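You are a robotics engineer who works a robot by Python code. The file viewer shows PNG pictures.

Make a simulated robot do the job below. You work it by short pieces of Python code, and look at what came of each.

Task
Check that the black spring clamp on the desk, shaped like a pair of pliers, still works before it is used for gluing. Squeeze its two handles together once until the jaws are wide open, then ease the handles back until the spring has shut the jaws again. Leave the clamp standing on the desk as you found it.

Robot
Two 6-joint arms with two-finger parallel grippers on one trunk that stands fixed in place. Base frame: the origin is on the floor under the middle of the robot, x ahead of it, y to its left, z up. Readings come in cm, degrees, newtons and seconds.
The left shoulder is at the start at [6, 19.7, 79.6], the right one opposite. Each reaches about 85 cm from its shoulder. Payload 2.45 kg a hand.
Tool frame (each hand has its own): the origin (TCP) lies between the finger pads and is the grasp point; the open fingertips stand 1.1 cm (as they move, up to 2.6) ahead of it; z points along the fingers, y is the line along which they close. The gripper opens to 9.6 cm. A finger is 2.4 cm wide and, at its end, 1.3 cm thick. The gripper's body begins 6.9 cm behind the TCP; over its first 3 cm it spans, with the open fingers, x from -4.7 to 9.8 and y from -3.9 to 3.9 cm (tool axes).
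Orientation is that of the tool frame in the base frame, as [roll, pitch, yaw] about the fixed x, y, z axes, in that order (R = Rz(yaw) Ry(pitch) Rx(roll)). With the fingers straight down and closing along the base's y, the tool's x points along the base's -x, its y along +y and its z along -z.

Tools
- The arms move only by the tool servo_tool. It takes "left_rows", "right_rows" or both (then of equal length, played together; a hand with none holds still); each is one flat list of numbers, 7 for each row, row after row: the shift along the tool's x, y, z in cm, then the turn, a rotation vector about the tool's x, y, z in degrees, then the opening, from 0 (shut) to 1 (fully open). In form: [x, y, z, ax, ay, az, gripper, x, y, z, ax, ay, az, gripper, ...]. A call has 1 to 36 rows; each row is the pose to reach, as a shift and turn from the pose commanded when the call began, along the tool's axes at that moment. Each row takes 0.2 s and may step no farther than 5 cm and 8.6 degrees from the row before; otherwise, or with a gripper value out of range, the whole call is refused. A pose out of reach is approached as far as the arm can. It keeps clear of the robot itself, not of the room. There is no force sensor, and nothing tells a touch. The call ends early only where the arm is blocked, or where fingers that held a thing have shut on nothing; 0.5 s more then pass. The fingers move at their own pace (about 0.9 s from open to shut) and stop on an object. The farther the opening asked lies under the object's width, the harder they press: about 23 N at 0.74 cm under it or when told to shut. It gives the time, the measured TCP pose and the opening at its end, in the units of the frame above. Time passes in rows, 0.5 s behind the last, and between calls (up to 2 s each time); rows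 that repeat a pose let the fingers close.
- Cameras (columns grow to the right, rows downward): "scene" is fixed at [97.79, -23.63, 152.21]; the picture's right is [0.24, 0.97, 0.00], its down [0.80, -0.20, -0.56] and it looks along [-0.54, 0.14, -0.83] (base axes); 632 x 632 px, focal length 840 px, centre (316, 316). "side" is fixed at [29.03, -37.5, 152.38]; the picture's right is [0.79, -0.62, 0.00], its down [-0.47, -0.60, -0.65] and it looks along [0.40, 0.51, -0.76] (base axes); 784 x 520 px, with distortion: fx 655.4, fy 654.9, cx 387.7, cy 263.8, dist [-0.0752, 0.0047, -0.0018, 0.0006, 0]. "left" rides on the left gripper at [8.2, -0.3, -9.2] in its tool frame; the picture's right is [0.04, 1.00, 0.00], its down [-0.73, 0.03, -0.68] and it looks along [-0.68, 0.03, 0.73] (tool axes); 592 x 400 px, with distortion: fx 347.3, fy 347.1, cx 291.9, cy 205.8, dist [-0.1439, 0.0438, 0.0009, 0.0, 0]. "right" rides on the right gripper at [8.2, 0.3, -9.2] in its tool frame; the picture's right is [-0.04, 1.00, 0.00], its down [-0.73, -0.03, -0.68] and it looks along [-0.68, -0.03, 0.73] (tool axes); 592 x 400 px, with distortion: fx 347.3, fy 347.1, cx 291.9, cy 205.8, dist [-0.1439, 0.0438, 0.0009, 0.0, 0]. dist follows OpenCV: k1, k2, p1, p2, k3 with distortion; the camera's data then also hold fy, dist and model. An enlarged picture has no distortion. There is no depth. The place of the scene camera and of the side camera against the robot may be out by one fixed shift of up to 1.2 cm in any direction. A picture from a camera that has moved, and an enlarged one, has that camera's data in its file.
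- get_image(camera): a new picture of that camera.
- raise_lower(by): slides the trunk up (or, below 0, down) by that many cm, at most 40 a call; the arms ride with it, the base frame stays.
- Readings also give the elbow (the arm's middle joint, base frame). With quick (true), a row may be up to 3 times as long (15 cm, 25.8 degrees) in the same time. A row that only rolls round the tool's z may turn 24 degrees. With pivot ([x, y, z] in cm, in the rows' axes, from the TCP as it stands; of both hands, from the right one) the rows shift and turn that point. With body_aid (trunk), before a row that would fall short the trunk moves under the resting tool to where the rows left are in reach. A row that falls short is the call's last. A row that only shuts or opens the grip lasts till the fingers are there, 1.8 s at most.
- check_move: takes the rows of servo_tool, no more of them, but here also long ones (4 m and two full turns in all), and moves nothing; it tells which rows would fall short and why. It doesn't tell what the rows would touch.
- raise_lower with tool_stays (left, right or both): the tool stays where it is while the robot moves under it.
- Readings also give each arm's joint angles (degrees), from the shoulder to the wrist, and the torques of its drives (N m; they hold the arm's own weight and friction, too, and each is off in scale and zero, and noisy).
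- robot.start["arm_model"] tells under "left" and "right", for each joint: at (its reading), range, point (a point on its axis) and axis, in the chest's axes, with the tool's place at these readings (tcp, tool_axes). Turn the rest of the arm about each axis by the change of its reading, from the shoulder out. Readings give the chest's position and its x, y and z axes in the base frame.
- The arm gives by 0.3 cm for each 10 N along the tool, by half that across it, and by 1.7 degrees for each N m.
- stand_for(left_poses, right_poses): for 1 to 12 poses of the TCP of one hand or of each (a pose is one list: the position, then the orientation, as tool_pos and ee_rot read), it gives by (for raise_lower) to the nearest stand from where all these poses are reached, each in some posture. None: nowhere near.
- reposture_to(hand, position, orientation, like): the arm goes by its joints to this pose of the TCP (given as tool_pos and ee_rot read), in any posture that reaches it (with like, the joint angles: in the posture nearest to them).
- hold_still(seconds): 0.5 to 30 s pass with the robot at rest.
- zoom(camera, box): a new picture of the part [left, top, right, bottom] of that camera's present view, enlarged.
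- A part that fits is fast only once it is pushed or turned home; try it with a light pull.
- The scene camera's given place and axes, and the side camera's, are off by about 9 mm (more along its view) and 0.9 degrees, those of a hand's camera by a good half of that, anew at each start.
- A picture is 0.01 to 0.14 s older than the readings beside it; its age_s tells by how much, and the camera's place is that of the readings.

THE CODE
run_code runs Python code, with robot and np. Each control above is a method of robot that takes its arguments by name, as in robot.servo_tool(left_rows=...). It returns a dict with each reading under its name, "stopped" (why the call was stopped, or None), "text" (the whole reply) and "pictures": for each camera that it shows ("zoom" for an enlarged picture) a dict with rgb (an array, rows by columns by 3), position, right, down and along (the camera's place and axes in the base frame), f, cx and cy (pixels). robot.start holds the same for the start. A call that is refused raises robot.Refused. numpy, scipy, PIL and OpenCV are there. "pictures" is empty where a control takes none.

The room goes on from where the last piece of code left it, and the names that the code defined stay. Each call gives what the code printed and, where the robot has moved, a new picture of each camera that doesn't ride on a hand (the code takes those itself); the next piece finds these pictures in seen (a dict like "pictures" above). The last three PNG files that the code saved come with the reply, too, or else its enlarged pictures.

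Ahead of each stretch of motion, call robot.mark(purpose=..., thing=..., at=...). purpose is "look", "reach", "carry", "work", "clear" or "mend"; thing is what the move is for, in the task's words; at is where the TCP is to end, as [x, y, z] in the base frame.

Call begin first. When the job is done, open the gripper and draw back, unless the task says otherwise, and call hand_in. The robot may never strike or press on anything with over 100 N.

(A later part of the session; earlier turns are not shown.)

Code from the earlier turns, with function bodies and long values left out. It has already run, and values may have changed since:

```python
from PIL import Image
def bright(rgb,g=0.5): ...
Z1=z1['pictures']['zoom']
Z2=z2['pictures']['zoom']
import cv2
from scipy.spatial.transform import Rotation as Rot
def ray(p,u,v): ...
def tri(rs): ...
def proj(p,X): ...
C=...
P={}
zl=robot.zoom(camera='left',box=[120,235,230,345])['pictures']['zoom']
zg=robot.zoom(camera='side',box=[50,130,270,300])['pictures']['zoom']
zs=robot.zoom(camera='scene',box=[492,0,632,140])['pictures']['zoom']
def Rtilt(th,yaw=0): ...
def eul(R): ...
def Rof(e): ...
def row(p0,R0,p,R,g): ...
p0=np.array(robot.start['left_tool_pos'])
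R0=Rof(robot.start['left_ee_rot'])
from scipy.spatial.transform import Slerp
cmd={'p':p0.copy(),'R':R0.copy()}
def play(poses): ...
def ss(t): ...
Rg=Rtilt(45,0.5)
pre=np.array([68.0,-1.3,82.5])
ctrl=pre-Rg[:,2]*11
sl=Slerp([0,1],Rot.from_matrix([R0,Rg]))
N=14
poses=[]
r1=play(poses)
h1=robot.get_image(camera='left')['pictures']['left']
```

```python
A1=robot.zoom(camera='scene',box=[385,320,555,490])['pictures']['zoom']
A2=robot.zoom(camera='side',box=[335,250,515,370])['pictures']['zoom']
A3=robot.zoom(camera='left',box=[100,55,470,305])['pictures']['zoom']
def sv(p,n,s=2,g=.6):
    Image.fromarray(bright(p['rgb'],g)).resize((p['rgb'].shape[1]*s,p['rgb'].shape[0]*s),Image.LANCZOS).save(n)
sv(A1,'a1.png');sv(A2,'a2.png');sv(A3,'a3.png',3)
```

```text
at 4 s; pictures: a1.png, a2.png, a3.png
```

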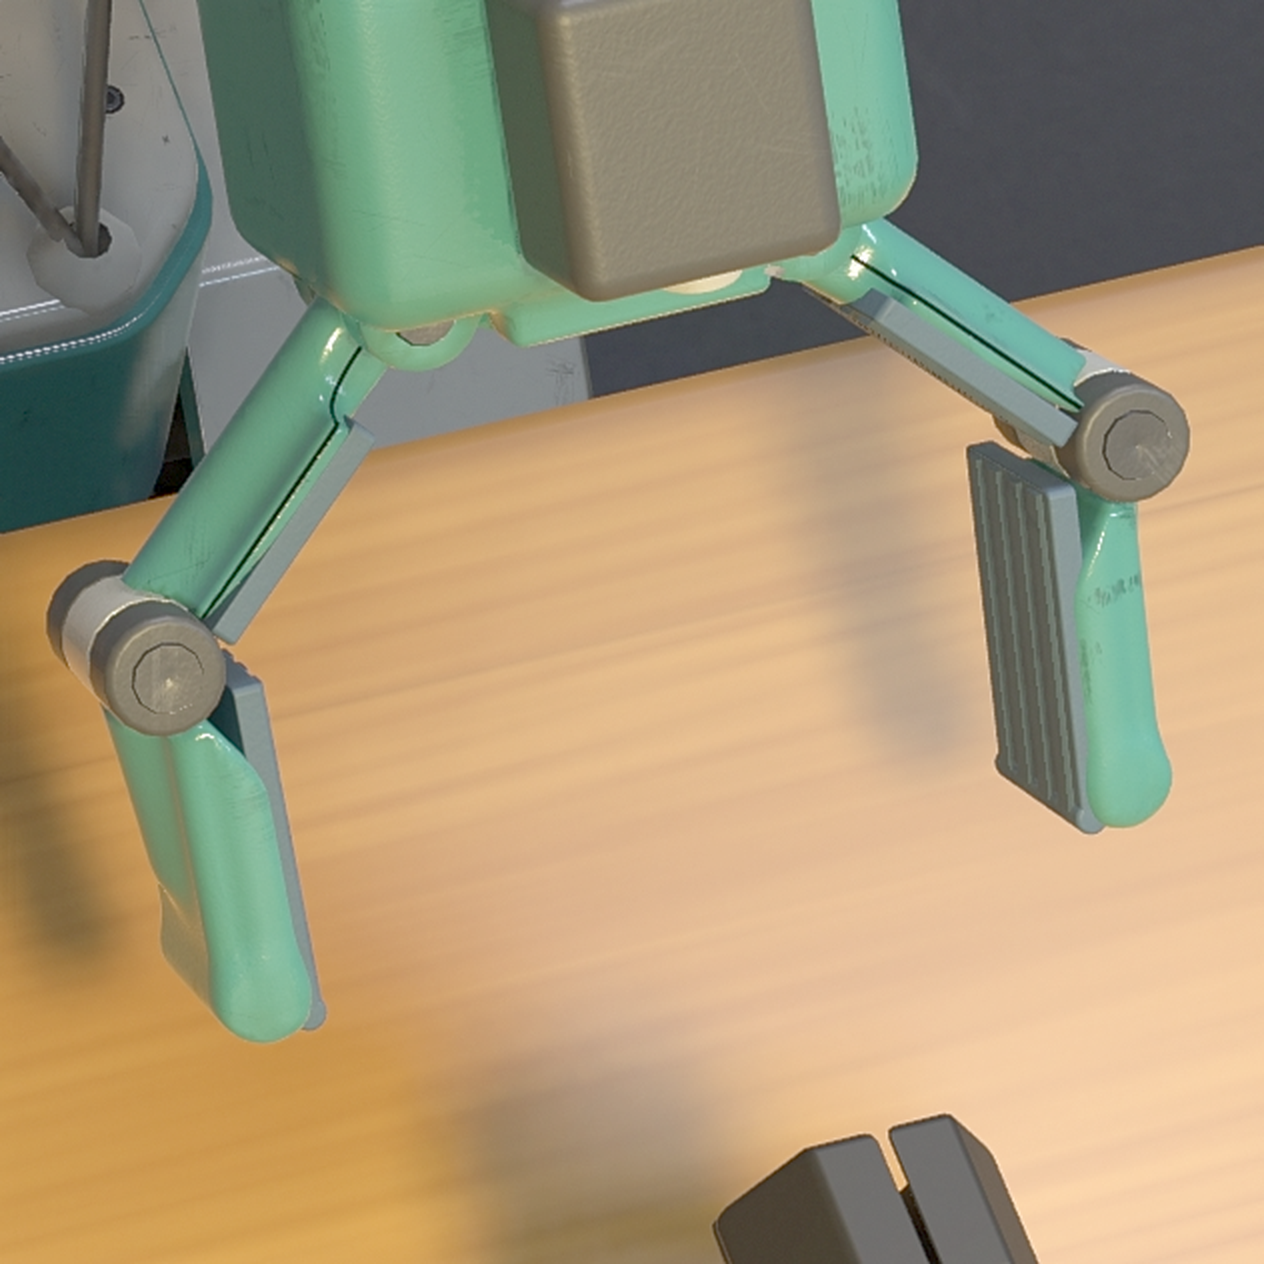

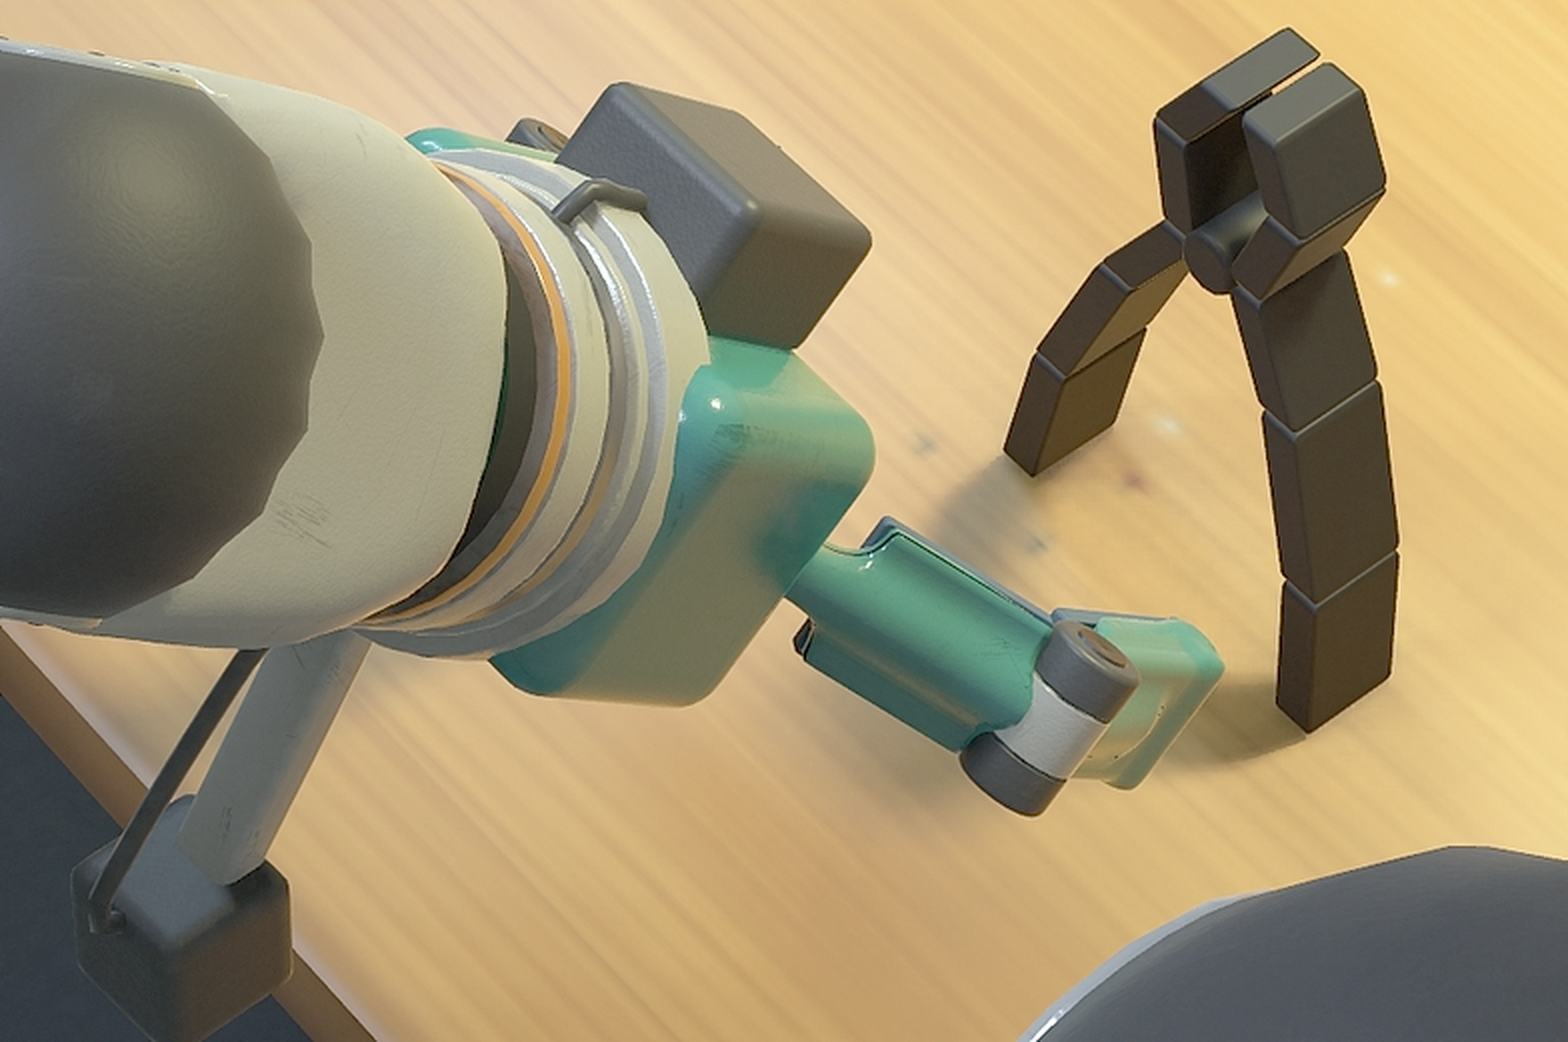

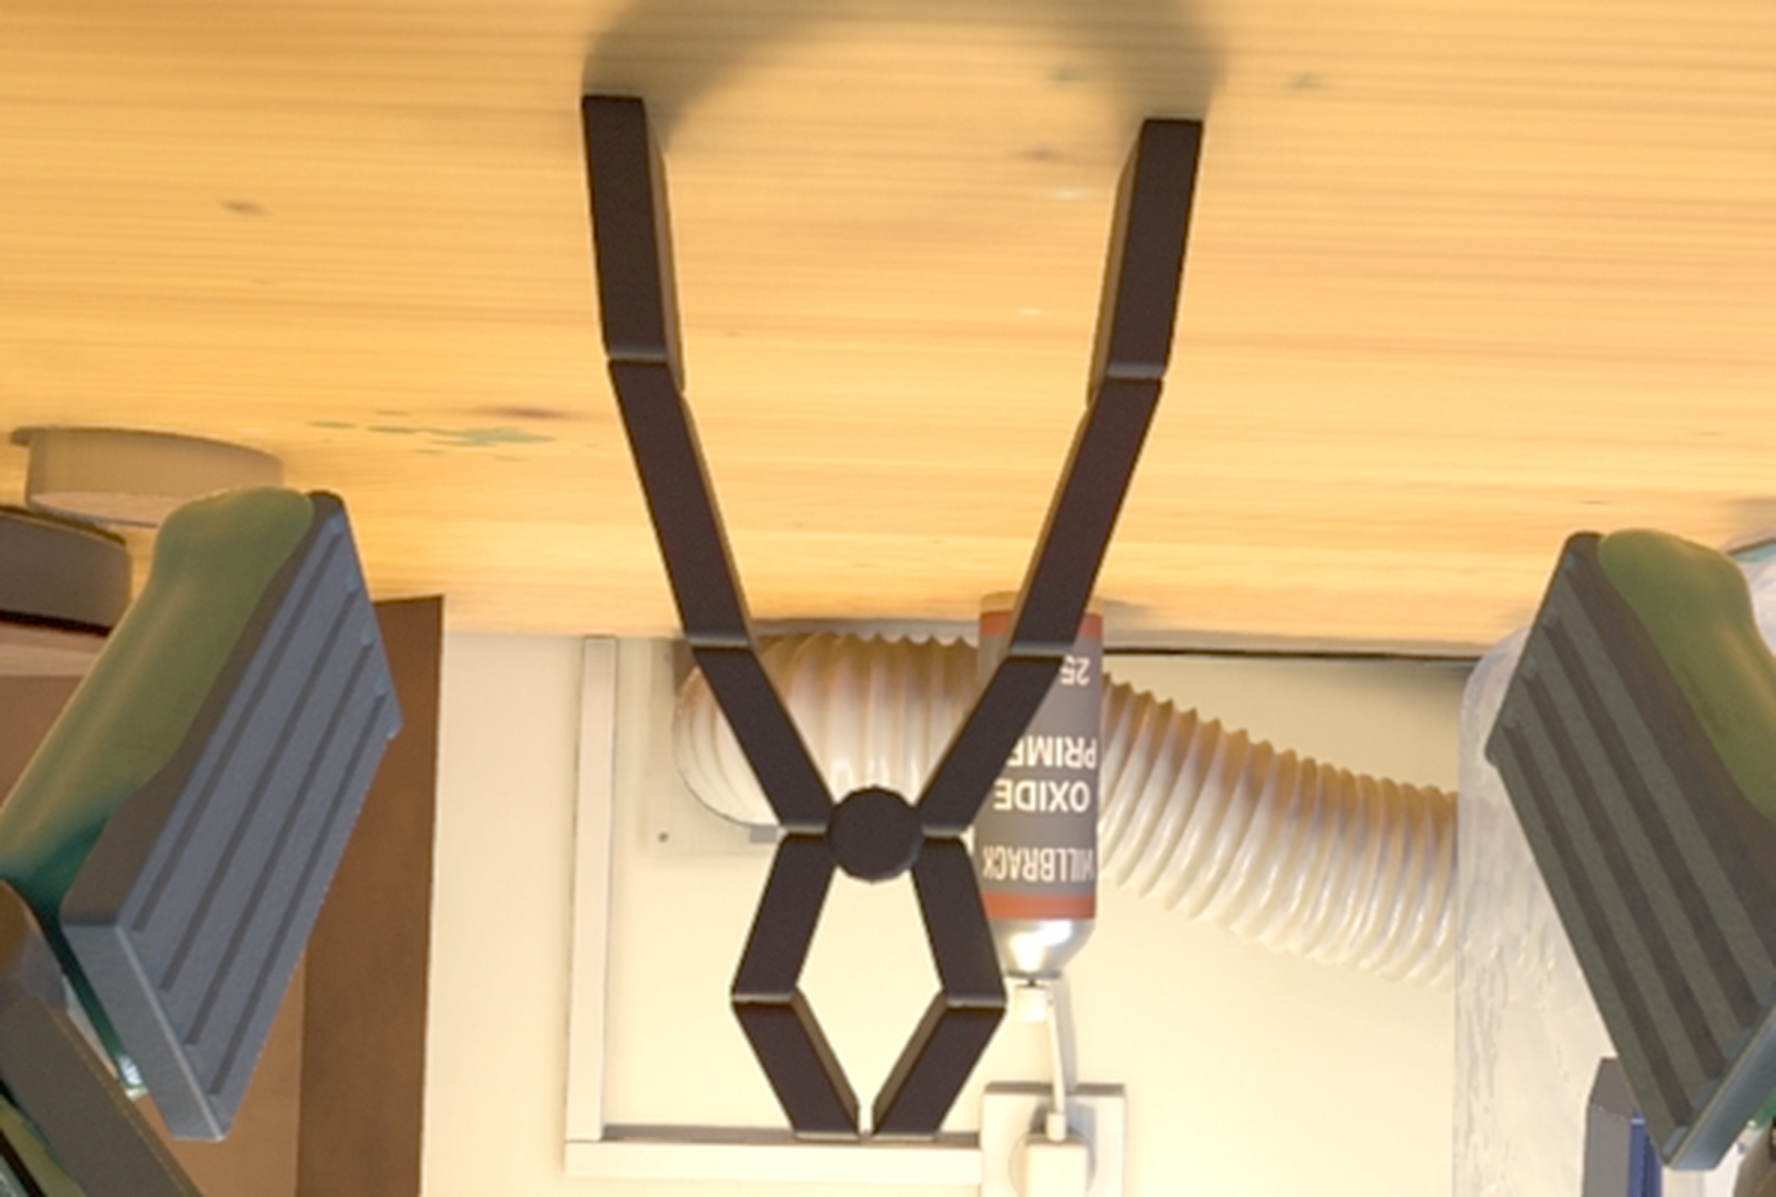

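```python
from scipy.optimize import least_squares
T0=(p0,R0);T1=(np.array(r1['left_tool_pos']),Rof(r1['left_ee_rot']))
obs=[] # (cam, pic, scale, uv, point)
for k,(a,b) in C.items():
    obs+= [('scene',Z1,2,a,k),('side',Z2,2,b,k)]
for k,uv in {'Rbo-':(583,95),'Rbi-':(643,97),'Lbi-':(1143,119),'Lbo-':(1204,121),'R1o-':(608,359),'L1o-':(1165,378),'R2o-':(691,645),'L2o-':(1072,656),'Rto-':(795,1136),'Lto-':(938,1137),'purple':(1040,154),'white':(1070,193)}.items(): obs.append(('hand',A3,3,uv,k))
for k,uv in {'Lbi-':(651,150),'Lbo-':(686,150),'L1o-':(631,277),'L2o-':(526,428),'purple':(607,186)}.items(): obs.append(('hand',zl,2,uv,k))
for k,uv in {'Lbo-':(553,587),'L1o-':(586,481),'L2o-':(660,381),'Rbi-':(851,862)}.items(): obs.append(('side',Z2,2,uv,k))
tobs=[('scene',A1,2,(170,678),('cap',-1,-1,T1)),('scene',A1,2,(1139,445),('cap',-1,1,T1)),('side',A2,2,(1101,645),('cap',-1,-1,T1)),
('scene',zs,2,(377,811),('cap',-1,-1,T0)),('side',zg,2,(1040,772),('cap',1,-1,T0)),('hand',h1,3,(214,757),('cap',1,-1,T1)),('hand',h1,3,(1576,790),('cap',1,1,T1)),
('hand',A3,3,(117,927),('pb',1,-1,T1)),('hand',A3,3,(225,1138),('pb',-1,-1,T1)),('hand',A3,3,(1668,1168),('pb',-1,1,T1)),
('scene',A1,2,(1047,490),('pb',-1,1,T1)),('scene',A1,2,(968,447),('pb',1,1,T1)),('scene',A1,2,(261,681),('pb',-1,-1,T1)),('scene',zs,2,(466,808),('pb',-1,-1,T0)),
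('hand',A3,3,(338,492),('pt',1,-1,T1)),('hand',A3,3,(402,728),('pt',-1,-1,T1)),('hand',A3,3,(1570,533),('pt',1,1,T1)),('hand',A3,3,(1486,757),('pt',-1,1,T1)),
('scene',A1,2,(997,773),('pt',1,1,T1)),('scene',A1,2,(1083,833),('pt',-1,1,T1))]
names=sorted({o[4] for o in obs})
cams=['scene','side','hand']
def corr(p,e):
    M=np.stack([p['right'],p['down'],p['along']],1)
    M2=M@Rot.from_rotvec(e[3:],degrees=True).as_matrix()
    q=dict(p);q['position']=p['position']+M@e[:3];q['right'],q['down'],q['along']=M2.T
    return q
tf0={'cap':[1.4,5.8,-3.7],'pb':[1.1,4.8,-3.2],'pt':[1.1,4.8,1.1]}
def unpack(x):
    E={c:x[6*i:6*i+6] for i,c in enumerate(cams)}
    tf={k:x[18+3*i:21+3*i] for i,k in enumerate(tf0)}
    Q={k:x[27+3*i:30+3*i] for i,k in enumerate(names)}
    return E,tf,Q
def res(x,show=False):
    E,tf,Q=unpack(x);out=[]
    for c,p,s,uv,k in obs+tobs:
        sig=0.04
        if isinstance(k,str): X=Q[k]; sig=0.1 if p is zl else 0.04
        else:
            X=k[3][0]+k[3][1]@(tf[k[0]]*[k[1],k[2],1]); sig=0.12 if k[3] is T0 else 0.05
        q=corr(p,E[c]);d=np.linalg.norm(X-q['position'])
        e=(proj(q,X)[0]-np.array(uv)/s)*d/q['f']
        if show and np.abs(e).max()>0.06: print(c,k if isinstance(k,str) else k[:3],e)
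        out+=list(e/sig)
    for c in cams: out+=list(E[c]/([1,1,1.2,.7,.7,.7] if c!='hand' else [.35,.35,.45,.4,.4,.4]))
    out+=[(tf['pt'][2]-1.1)/.07,(tf['pt'][1]-4.8)/.05]
    return np.array(out)
x0=np.r_[np.zeros(18),np.ravel(list(tf0.values())),np.ravel([P.get(k,[74,0,77]) for k in names])]
sol=least_squares(res,x0,loss='soft_l1');res(sol.x,True)
E,tf,Q=unpack(sol.x);print(E,tf,sol.cost)
sd=np.sqrt(np.diag(np.linalg.inv(sol.jac.T@sol.jac)));_,_,sQ=unpack(sd)
for k in names: print(k,Q[k],sQ[k])
```

```text
hand purple [0.08 0.04]
scene ('cap', -1, -1) [0.07 0.04]
side ('cap', 1, -1) [-0.06  0.01]
{'scene': array([-0.5 ,  0.33,  1.28, -0.08,  0.45, -0.01]), 'side': array([ 0.71,  0.3 , -0.83,  0.2 ,  0.6 , -0.4 ]), 'hand': array([-0.25, -0.29,  0.1 , -0.42,  0.03, -0.09])} {'cap': array([ 1.39,  6.1 , -3.63]), 'pb': array([ 1.12,  4.98, -3.23]), 'pt': array([1.24, 4.84, 1.04])} 11.312787673902381
L1o- [74.04  1.37 78.17] [0.11 0.05 0.08]
L2o- [74.16  0.33 81.52] [0.1  0.04 0.07]
Lbi+ [76.03  1.08 74.98] [0.11 0.06 0.11]
Lbi- [74.11  1.04 75.02] [0.1  0.04 0.08]
Lbo- [74.07  1.76 75.03] [0.12 0.05 0.09]
Lto+ [76.1  -1.07 87.2 ] [0.09 0.05 0.09]
Lto- [74.24 -1.09 87.27] [0.08 0.04 0.07]
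R1o+ [76.05 -5.31 78.09] [0.1  0.04 0.09]
R1o- [74.19 -5.3  78.16] [0.1  0.04 0.07]
R2o+ [76.07 -4.17 81.49] [0.1  0.04 0.09]
R2o- [74.23 -4.19 81.55] [0.09 0.03 0.07]
Rbi- [74.16 -4.97 75.  ] [0.12 0.04 0.08]
Rbo+ [76.06 -5.72 75.  ] [0.11 0.05 0.1 ]
Rbo- [74.17 -5.71 75.01] [0.11 0.04 0.08]
Rto+ [76.09 -2.71 87.24] [0.09 0.05 0.09]
Rto- [74.26 -2.73 87.31] [0.09 0.04 0.07]
purple [75.48 -0.06 74.94] [0.11 0.04 0.08]
white [76.79  0.47 74.93] [0.11 0.05 0.08]
at 4 s; pictures: none, as the robot has not moved
```

```python
def toolpt(c,p,s,uv,xplane,T):
    o,d=ray(corr(p,E[c]),uv[0]/s,uv[1]/s);o=T[1].T@(o-T[0]);d=T[1].T@d
    return o+d*(xplane-o[0])/d[0]
print('base pivot',toolpt('scene',A1,2,(422,312),-1.39,T1),toolpt('hand',h1,3,(533,1218),1.39,T1),toolpt('hand',h1,3,(1305,1222),1.39,T1))
print('box corner',T1[1].T@(tri([ray(corr(A1,E['scene']),585/2,295/2),ray(corr(A2,E['side']),870/2,238/2)])[0]-T1[0]))
Lk,dy0=5.1,3.5
def adv(w): return np.sqrt(Lk**2-(dy0-(9.6-w)/2)**2)-np.sqrt(Lk**2-dy0**2)
print([(w,round(adv(w),2)) for w in (9.6,8.6,7.2,6,5,4,3,2)])
G=np.array([74.7,-1.96,78.35]) # TCP at first touch (opening 7.2)
def tcp_for(w): return G-Rg[:,2]*(adv(w)-adv(7.2))
N=8;poses=[]
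for i in range(1,N+1):
    s=ss(i/N);p=pre+(G-pre)*s;p[1]=pre[1]+(G[1]-pre[1])*ss(min(1,i/5))
    poses.append((p,Rg,1.0))
robot.mark(purpose="reach",thing="handles of the black spring clamp",at=G.tolist())
r2=play(poses)
h2=robot.get_image(camera='left')['pictures']['left'];sv(h2,'hl.png',3)
B1=robot.zoom(camera='scene',box=[400,410,570,580])['pictures']['zoom'];sv(B1,'a1.png')
B2=robot.zoom(camera='side',box=[380,235,560,355])['pictures']['zoom'];sv(B2,'a2.png')
```

```text
base pivot [-1.39 -2.4  -7.27] [ 1.39 -2.44 -7.15] [ 1.39  2.46 -7.13]
box corner [-4.61 -1.45 -8.03]
[(9.6, np.float64(0.0)), (8.6, np.float64(0.41)), (7.2, np.float64(0.84)), (6, np.float64(1.1)), (5, np.float64(1.25)), (4, np.float64(1.34)), (3, np.float64(1.39)), (2, np.float64(1.38))]
{'stopped': None, 'clock': 5.8, 'left_tool_pos': [74.55, -2.04, 78.44], 'left_ee_rot': [179.9, 44.9, -179.6], 'left_width': 9.6, 'left_joint angles': [-25.8, 60.5, 0.0, 50.6, -51.2, 42.9, 48.6], 'left_joint torques': [-6.06, -18.2, -0.68, -6.31, -0.74, -0.7, 0.13], 'left_elbow': [34.04, 11.66, 96.79], "left joints allow a turn about the tool's z of": [220.0, -120.0], 'chest position': [-0.02, -0.04, 79.37]}
at 6 s; pictures: scene, side, hl.png, a1.png, a2.png
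```

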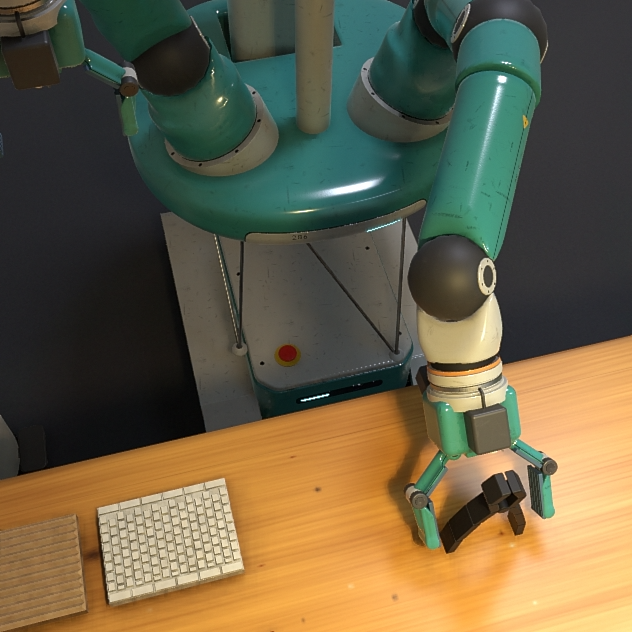

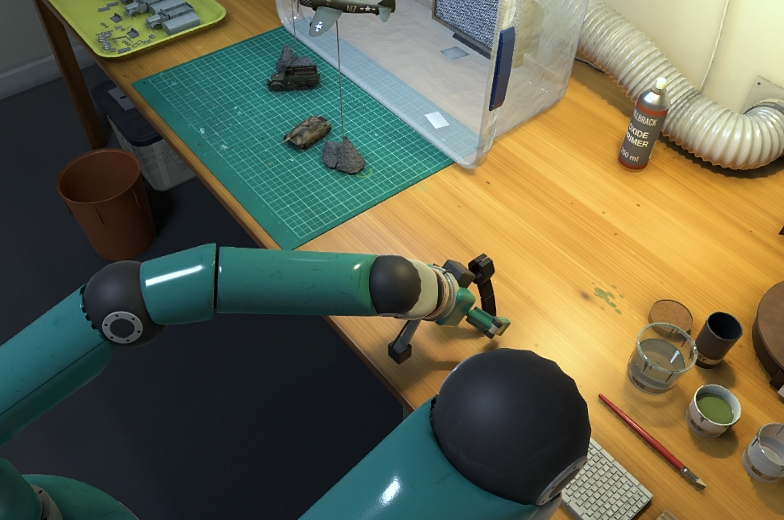

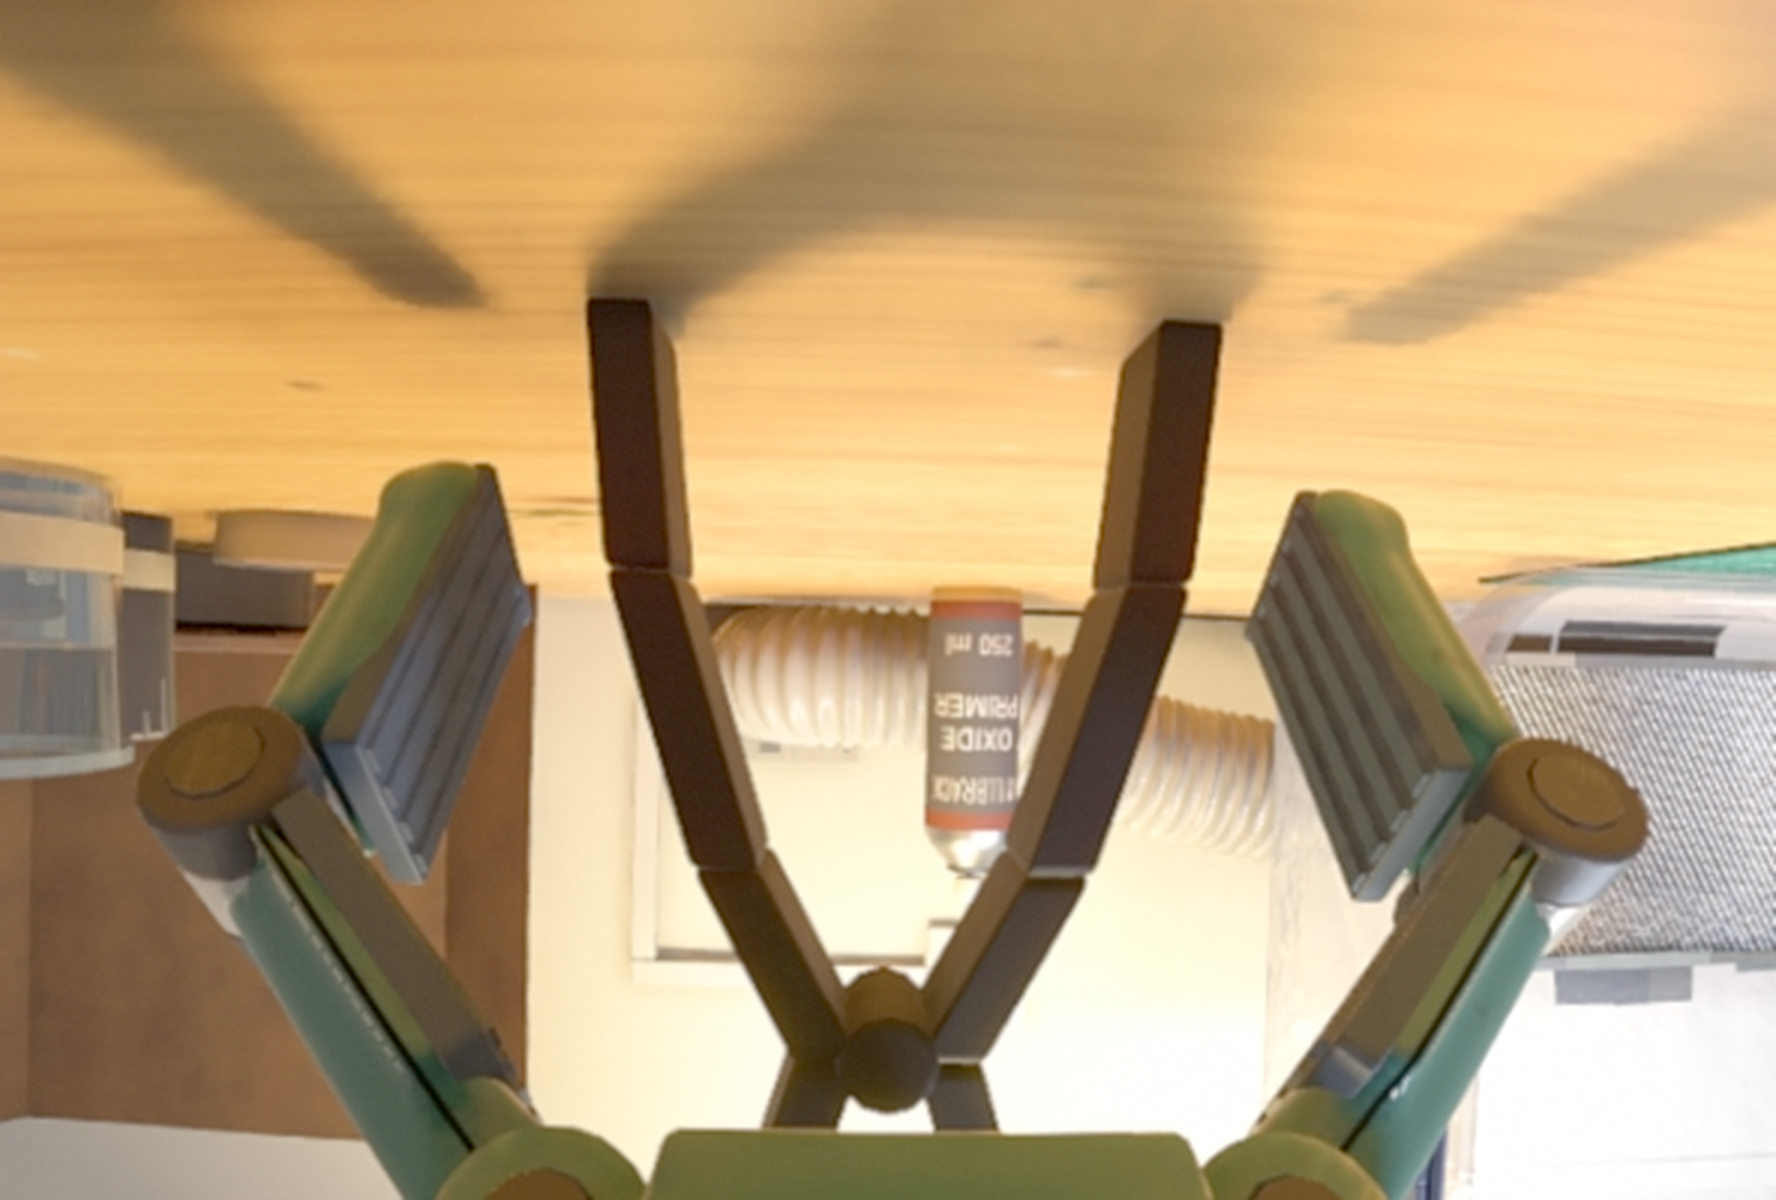

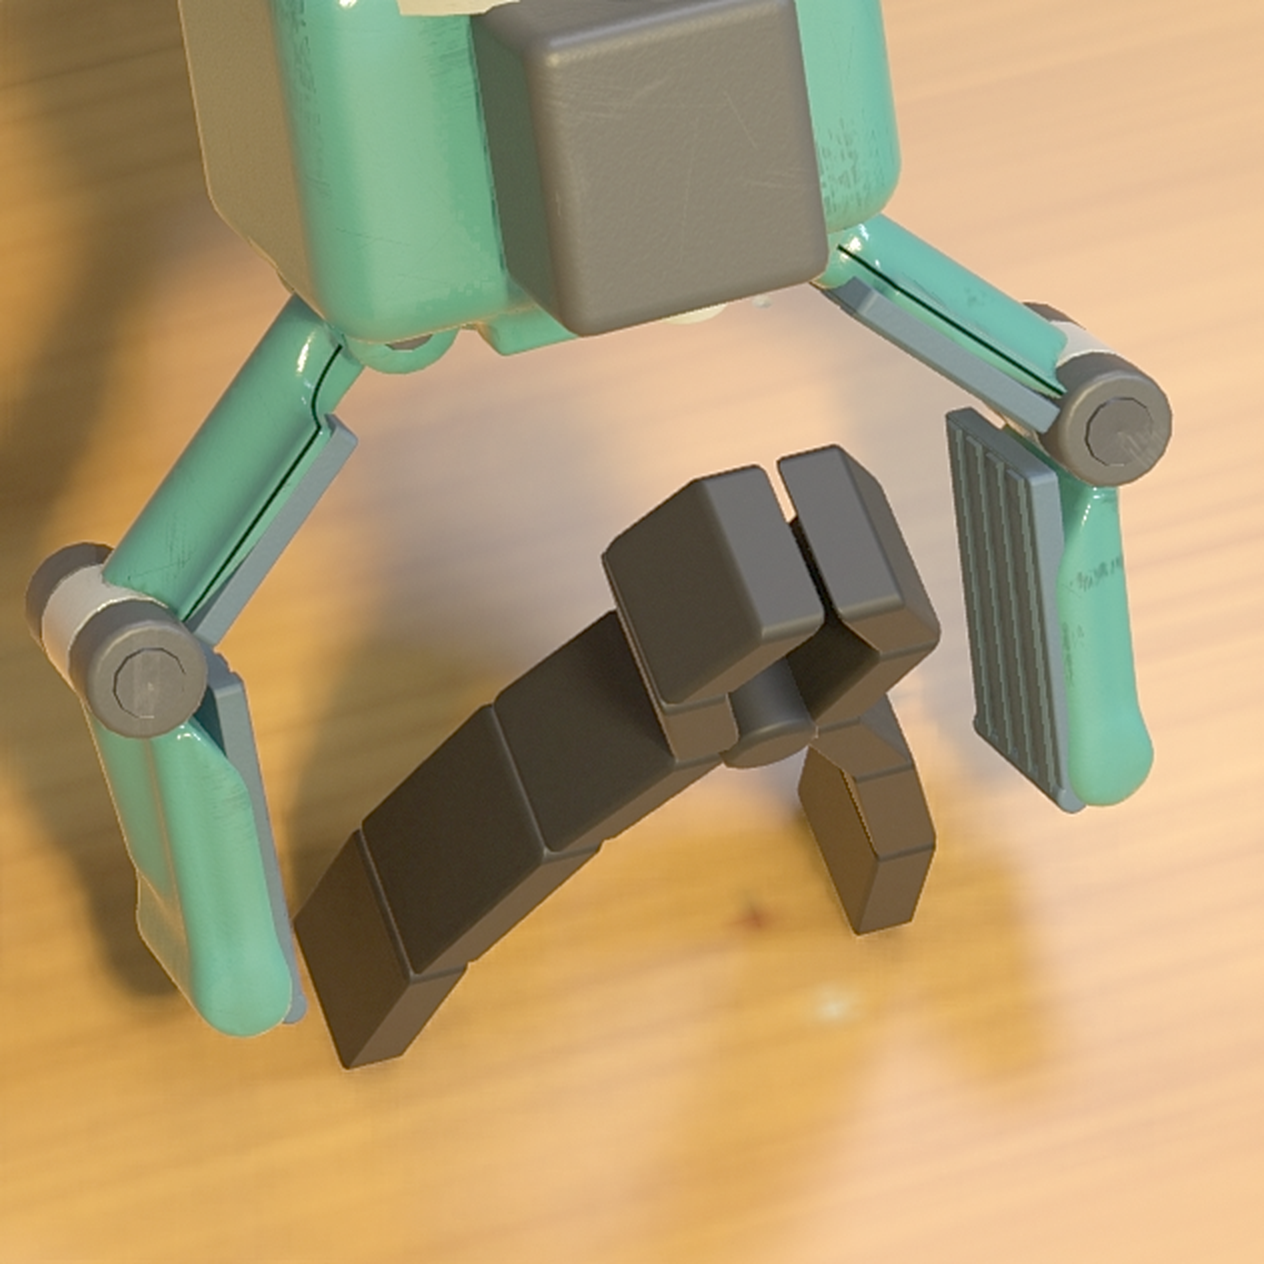

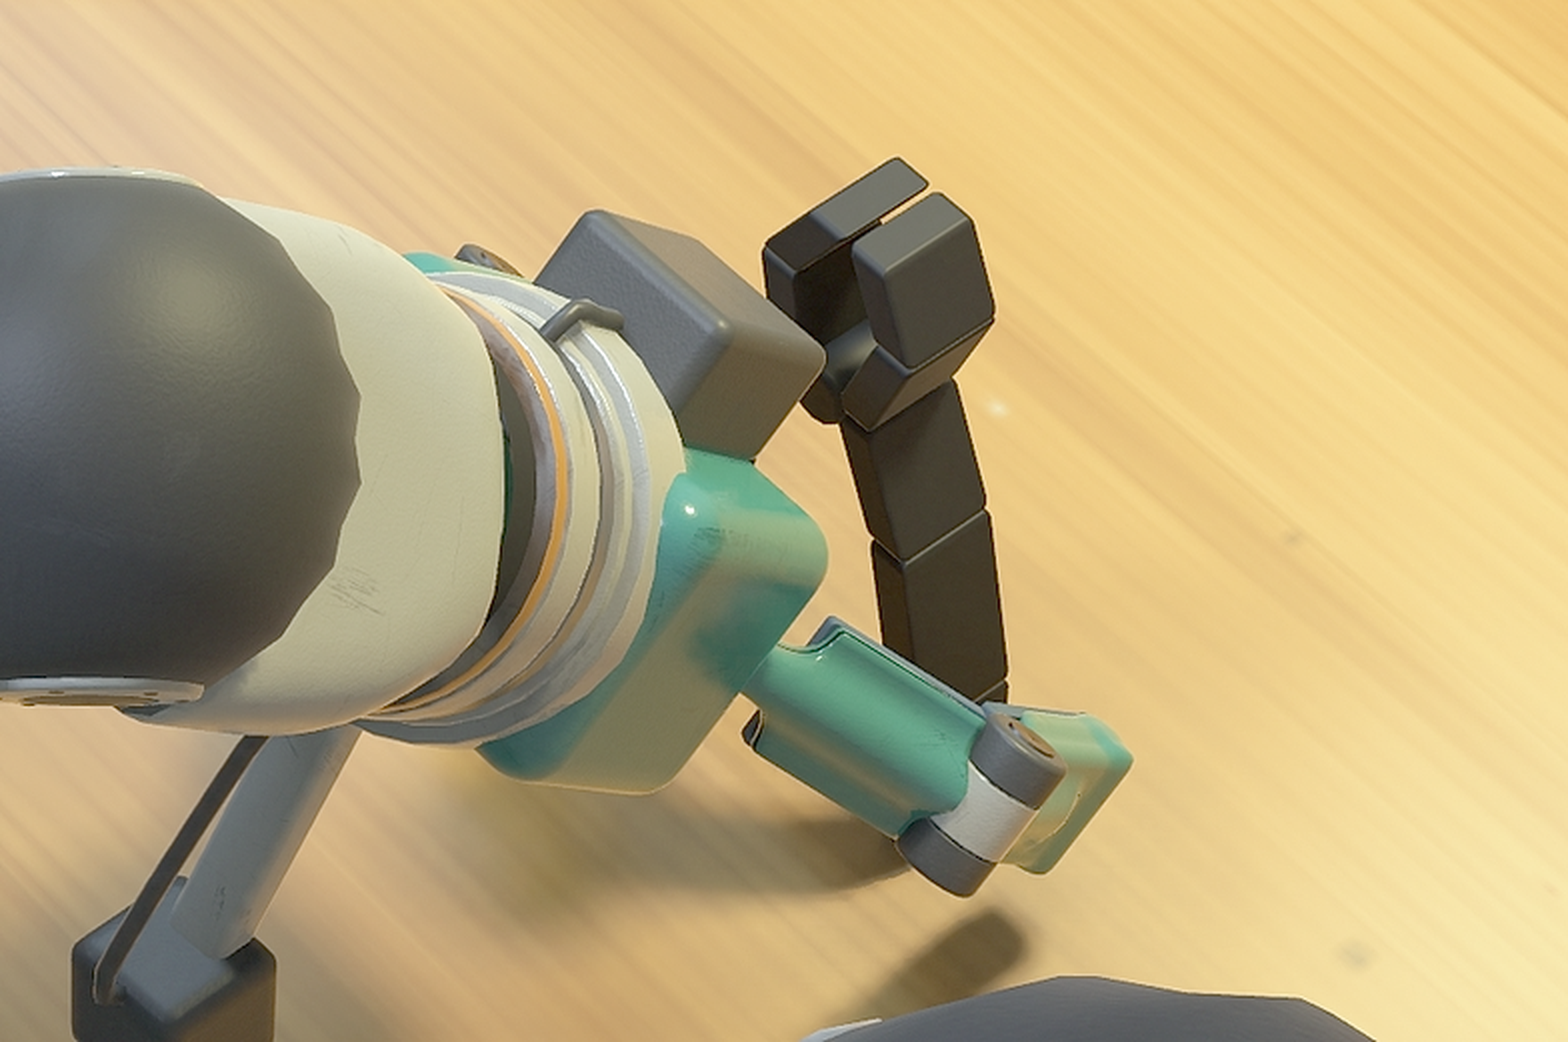

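```python
Lk,dy0=5.11,3.63
G=np.array([74.72,-1.92,78.33])
ws=[8.8,8.1,7.6]+list(np.arange(7.25,2.69,-0.35))
poses=[(tcp_for(min(7.2,w+0.3)),Rg,w/9.6) for w in ws]
print(np.round(ws,2))
robot.mark(purpose="work",thing="squeeze the two handles of the spring clamp together",at=poses[-1][0].tolist())
r3=play(poses)
h3=robot.get_image(camera='left')['pictures']['left'];sv(h3,'hl.png',2)
B1=robot.zoom(camera='scene',box=[400,410,570,580])['pictures']['zoom'];sv(B1,'a1.png')
B2=robot.zoom(camera='side',box=[380,235,560,355])['pictures']['zoom'];sv(B2,'a2.png')
```

```text
[8.8  8.1  7.6  7.25 6.9  6.55 6.2  5.85 5.5  5.15 4.8  4.45 4.1  3.75 3.4  3.05 2.7 ]
{'stopped': None, 'clock': 11.4, 'left_tool_pos': [74.2, -2.04, 78.9], 'left_ee_rot': [179.9, 45.0, -179.7], 'left_width': 3.84, 'left_joint angles': [-26.1, 59.5, 0.0, 52.2, -51.6, 42.8, 49.3], 'left_joint torques': [-5.57, -16.03, -0.85, -6.27, -0.43, -0.43, 0.06], 'left_elbow': [33.68, 11.88, 97.38], "left joints allow a turn about the tool's z of": [220.0, -120.0], 'chest position': [-0.04, -0.04, 79.37]}
at 11 s; pictures: scene, side, hl.png, a1.png, a2.png
```

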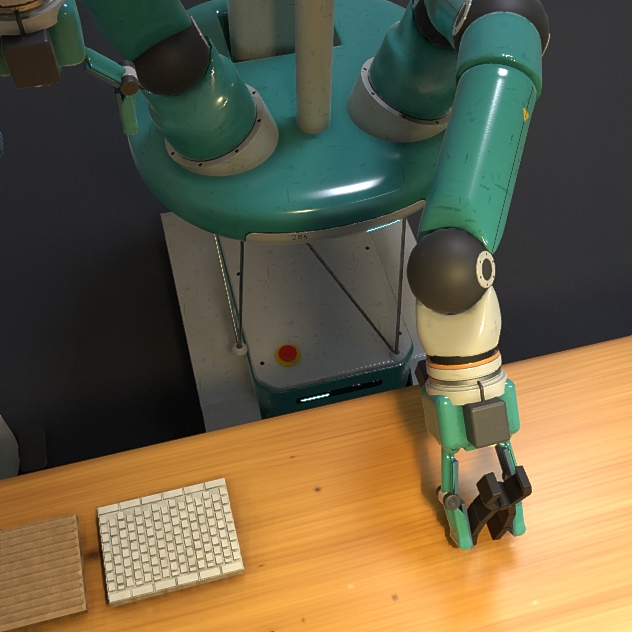

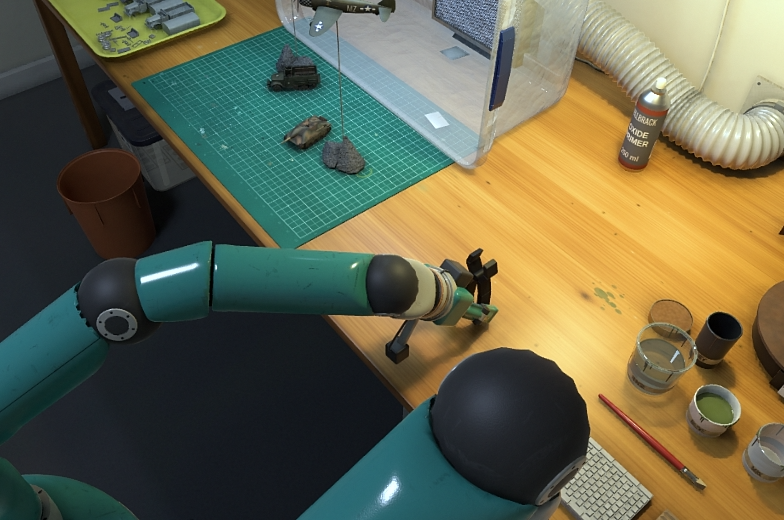

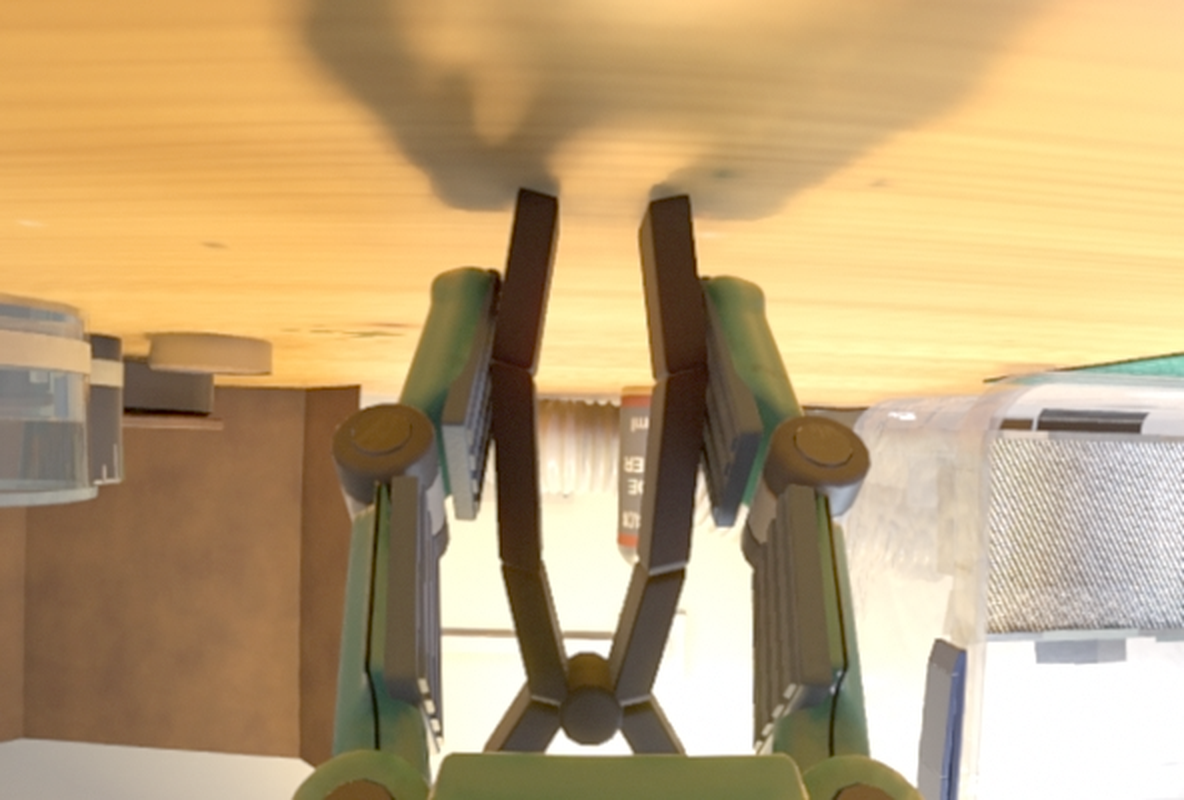

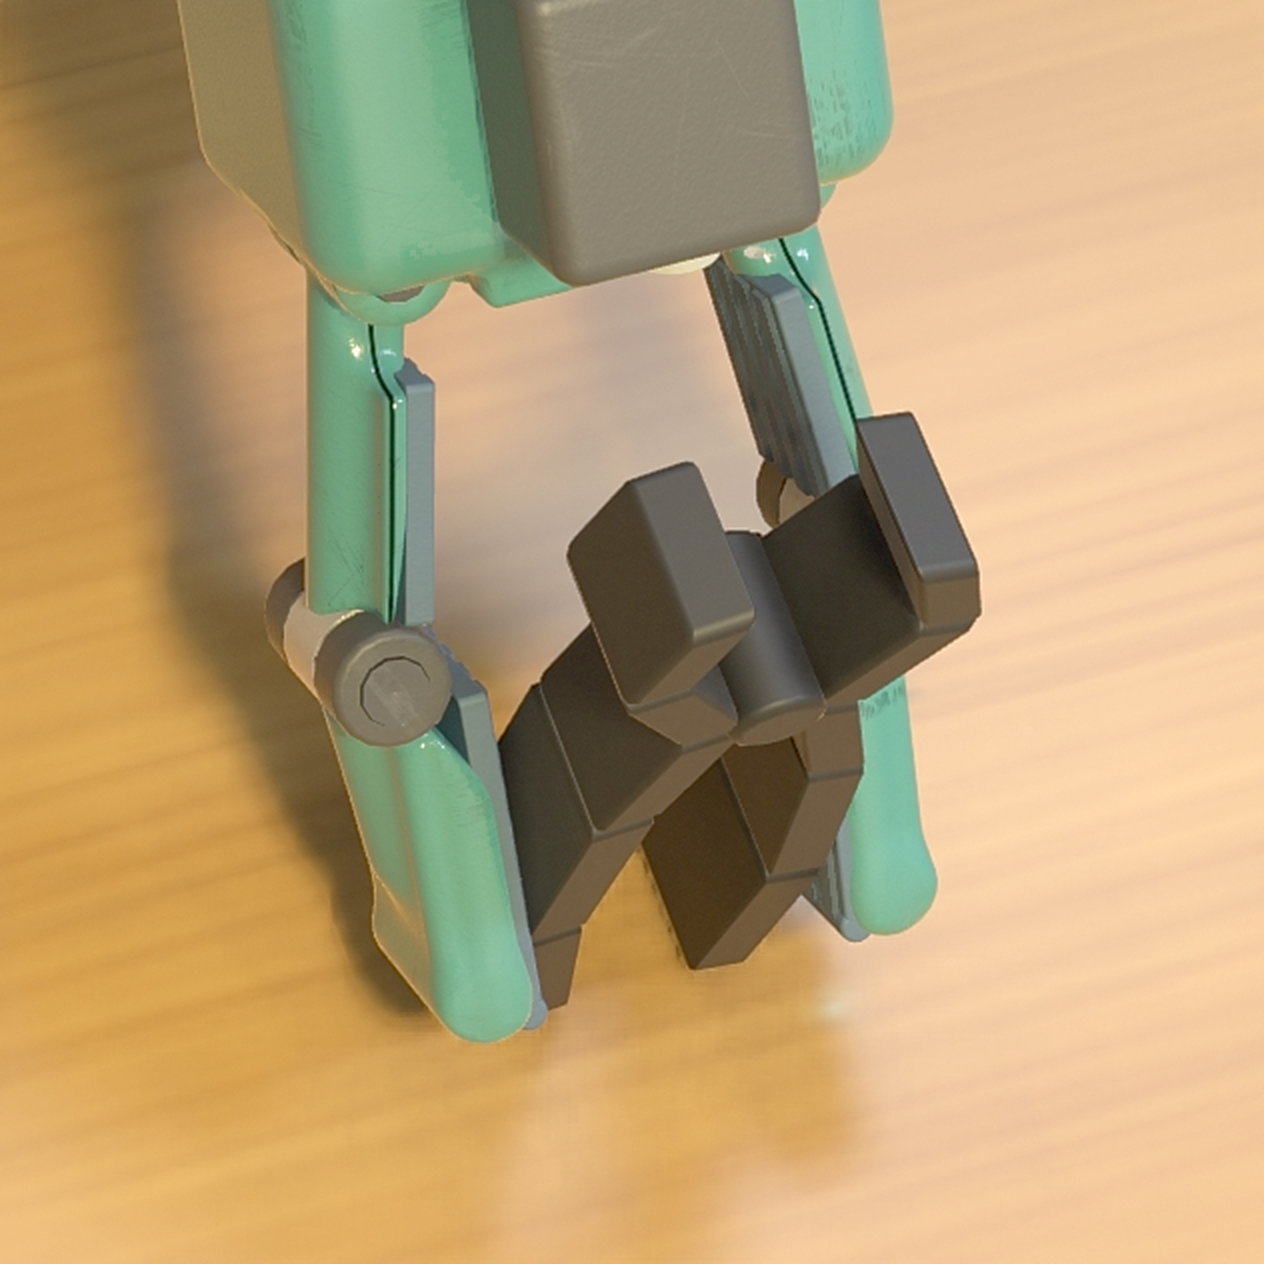

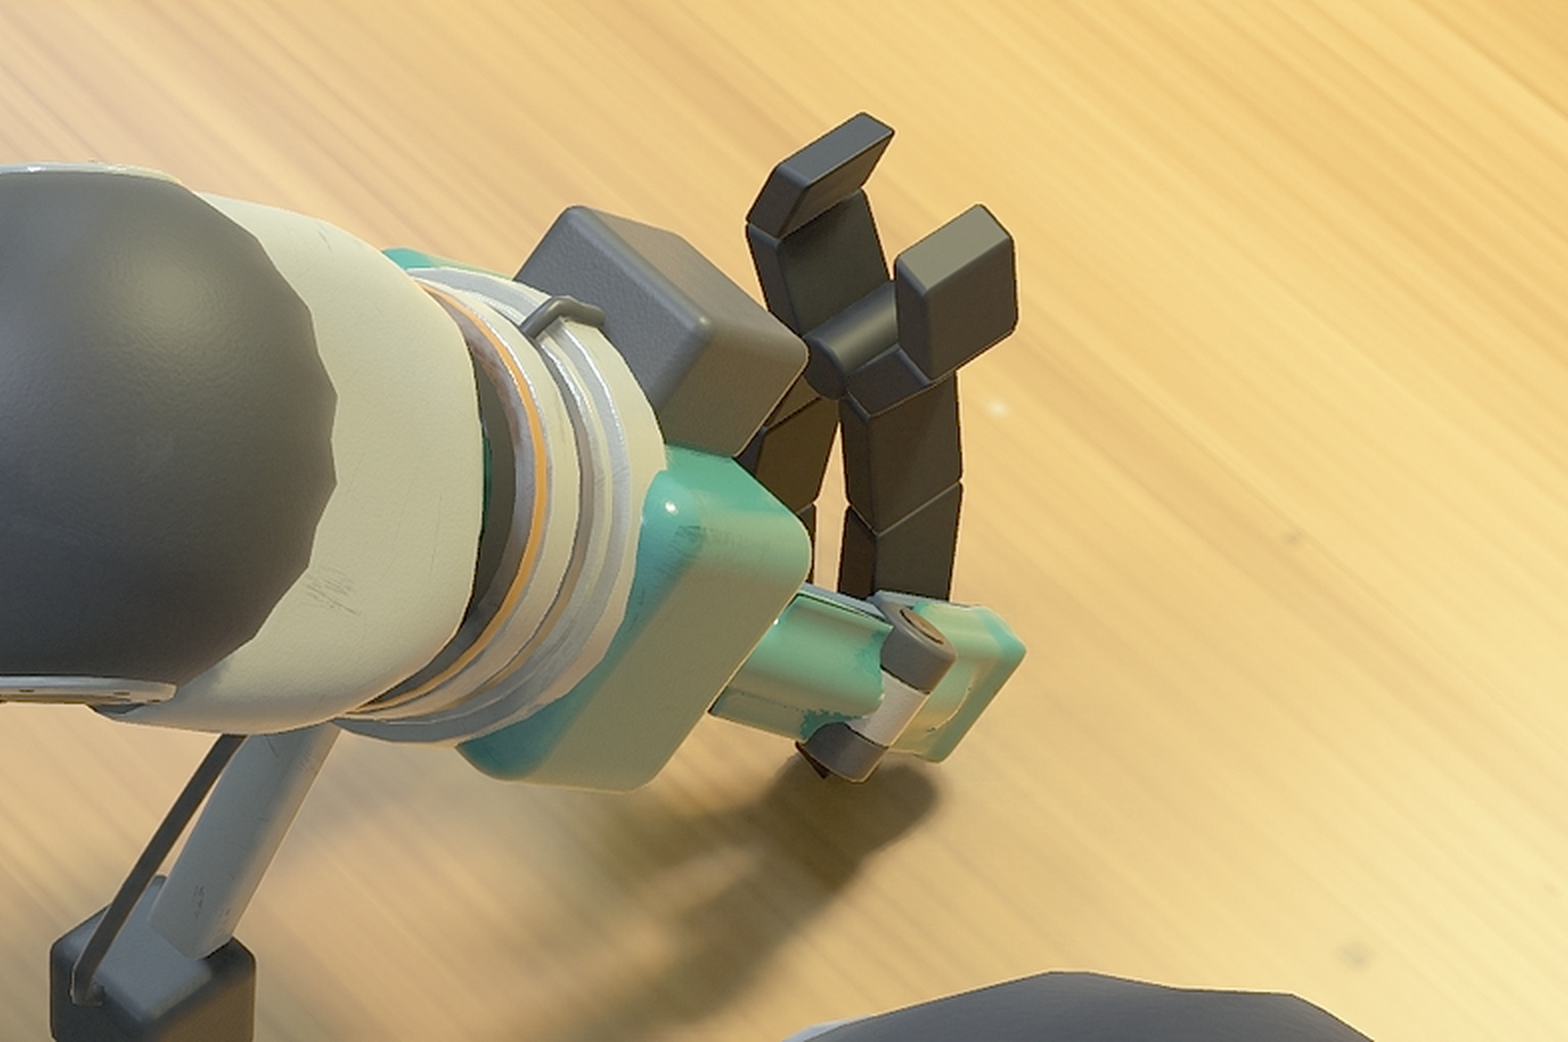

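```python
for k,(a,b) in {'Rto-':((637,483),(928,292)),'Rto+':((692,637),(1012,237)),'Lto-':((911,412),(777,166)),'Lto+':((977,568),(862,112)),'Rti-':((692,461),(896,257)),'Lti-':((857,420),(806,187))}.items():
    print(k,*tri([ray(corr(B1,E['scene']),a[0]/2,a[1]/2),ray(corr(B2,E['side']),b[0]/2,b[1]/2)]))
Bopen=B1
robot.mark(purpose="work",thing="ease the handles of the spring clamp back",at=G.tolist())
r4=play([(tcp_for(3.84),Rg,w/9.6) for w in (3.1,3.47)])
B1=robot.zoom(camera='scene',box=[400,410,570,580])['pictures']['zoom'];sv(B1,'a1.png')
```

```text
Rto- [74.26 -3.54 87.62] [np.float64(0.02706232099787383), np.float64(0.027062320997879474)]
Rto+ [76.05 -3.56 87.61] [np.float64(0.008112055551261705), np.float64(0.008112055551259928)]
Lto- [74.19 -0.29 87.6 ] [np.float64(0.007465727638430681), np.float64(0.007465727638427803)]
Lto+ [76.05 -0.26 87.56] [np.float64(0.020478285543497322), np.float64(0.020478285543498568)]
Rti- [74.22 -2.89 87.81] [np.float64(0.01540985718965293), np.float64(0.015409857189644697)]
Lti- [74.18 -0.94 87.71] [np.float64(0.005107675783887559), np.float64(0.005107675783884548)]
{'stopped': None, 'clock': 12.3, 'left_tool_pos': [74.22, -2.05, 78.89], 'left_ee_rot': [179.9, 45.0, -179.7], 'left_width': 4.17, 'left_joint angles': [-26.1, 59.5, 0.0, 52.1, -51.5, 42.8, 49.3], 'left_joint torques': [-5.57, -17.12, -0.91, -6.28, -0.57, -0.51, 0.09], 'left_elbow': [33.68, 11.88, 97.38], "left joints allow a turn about the tool's z of": [220.0, -120.0], 'chest position': [-0.04, -0.04, 79.37]}
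at 12 s; pictures: scene, side, a1.png
```

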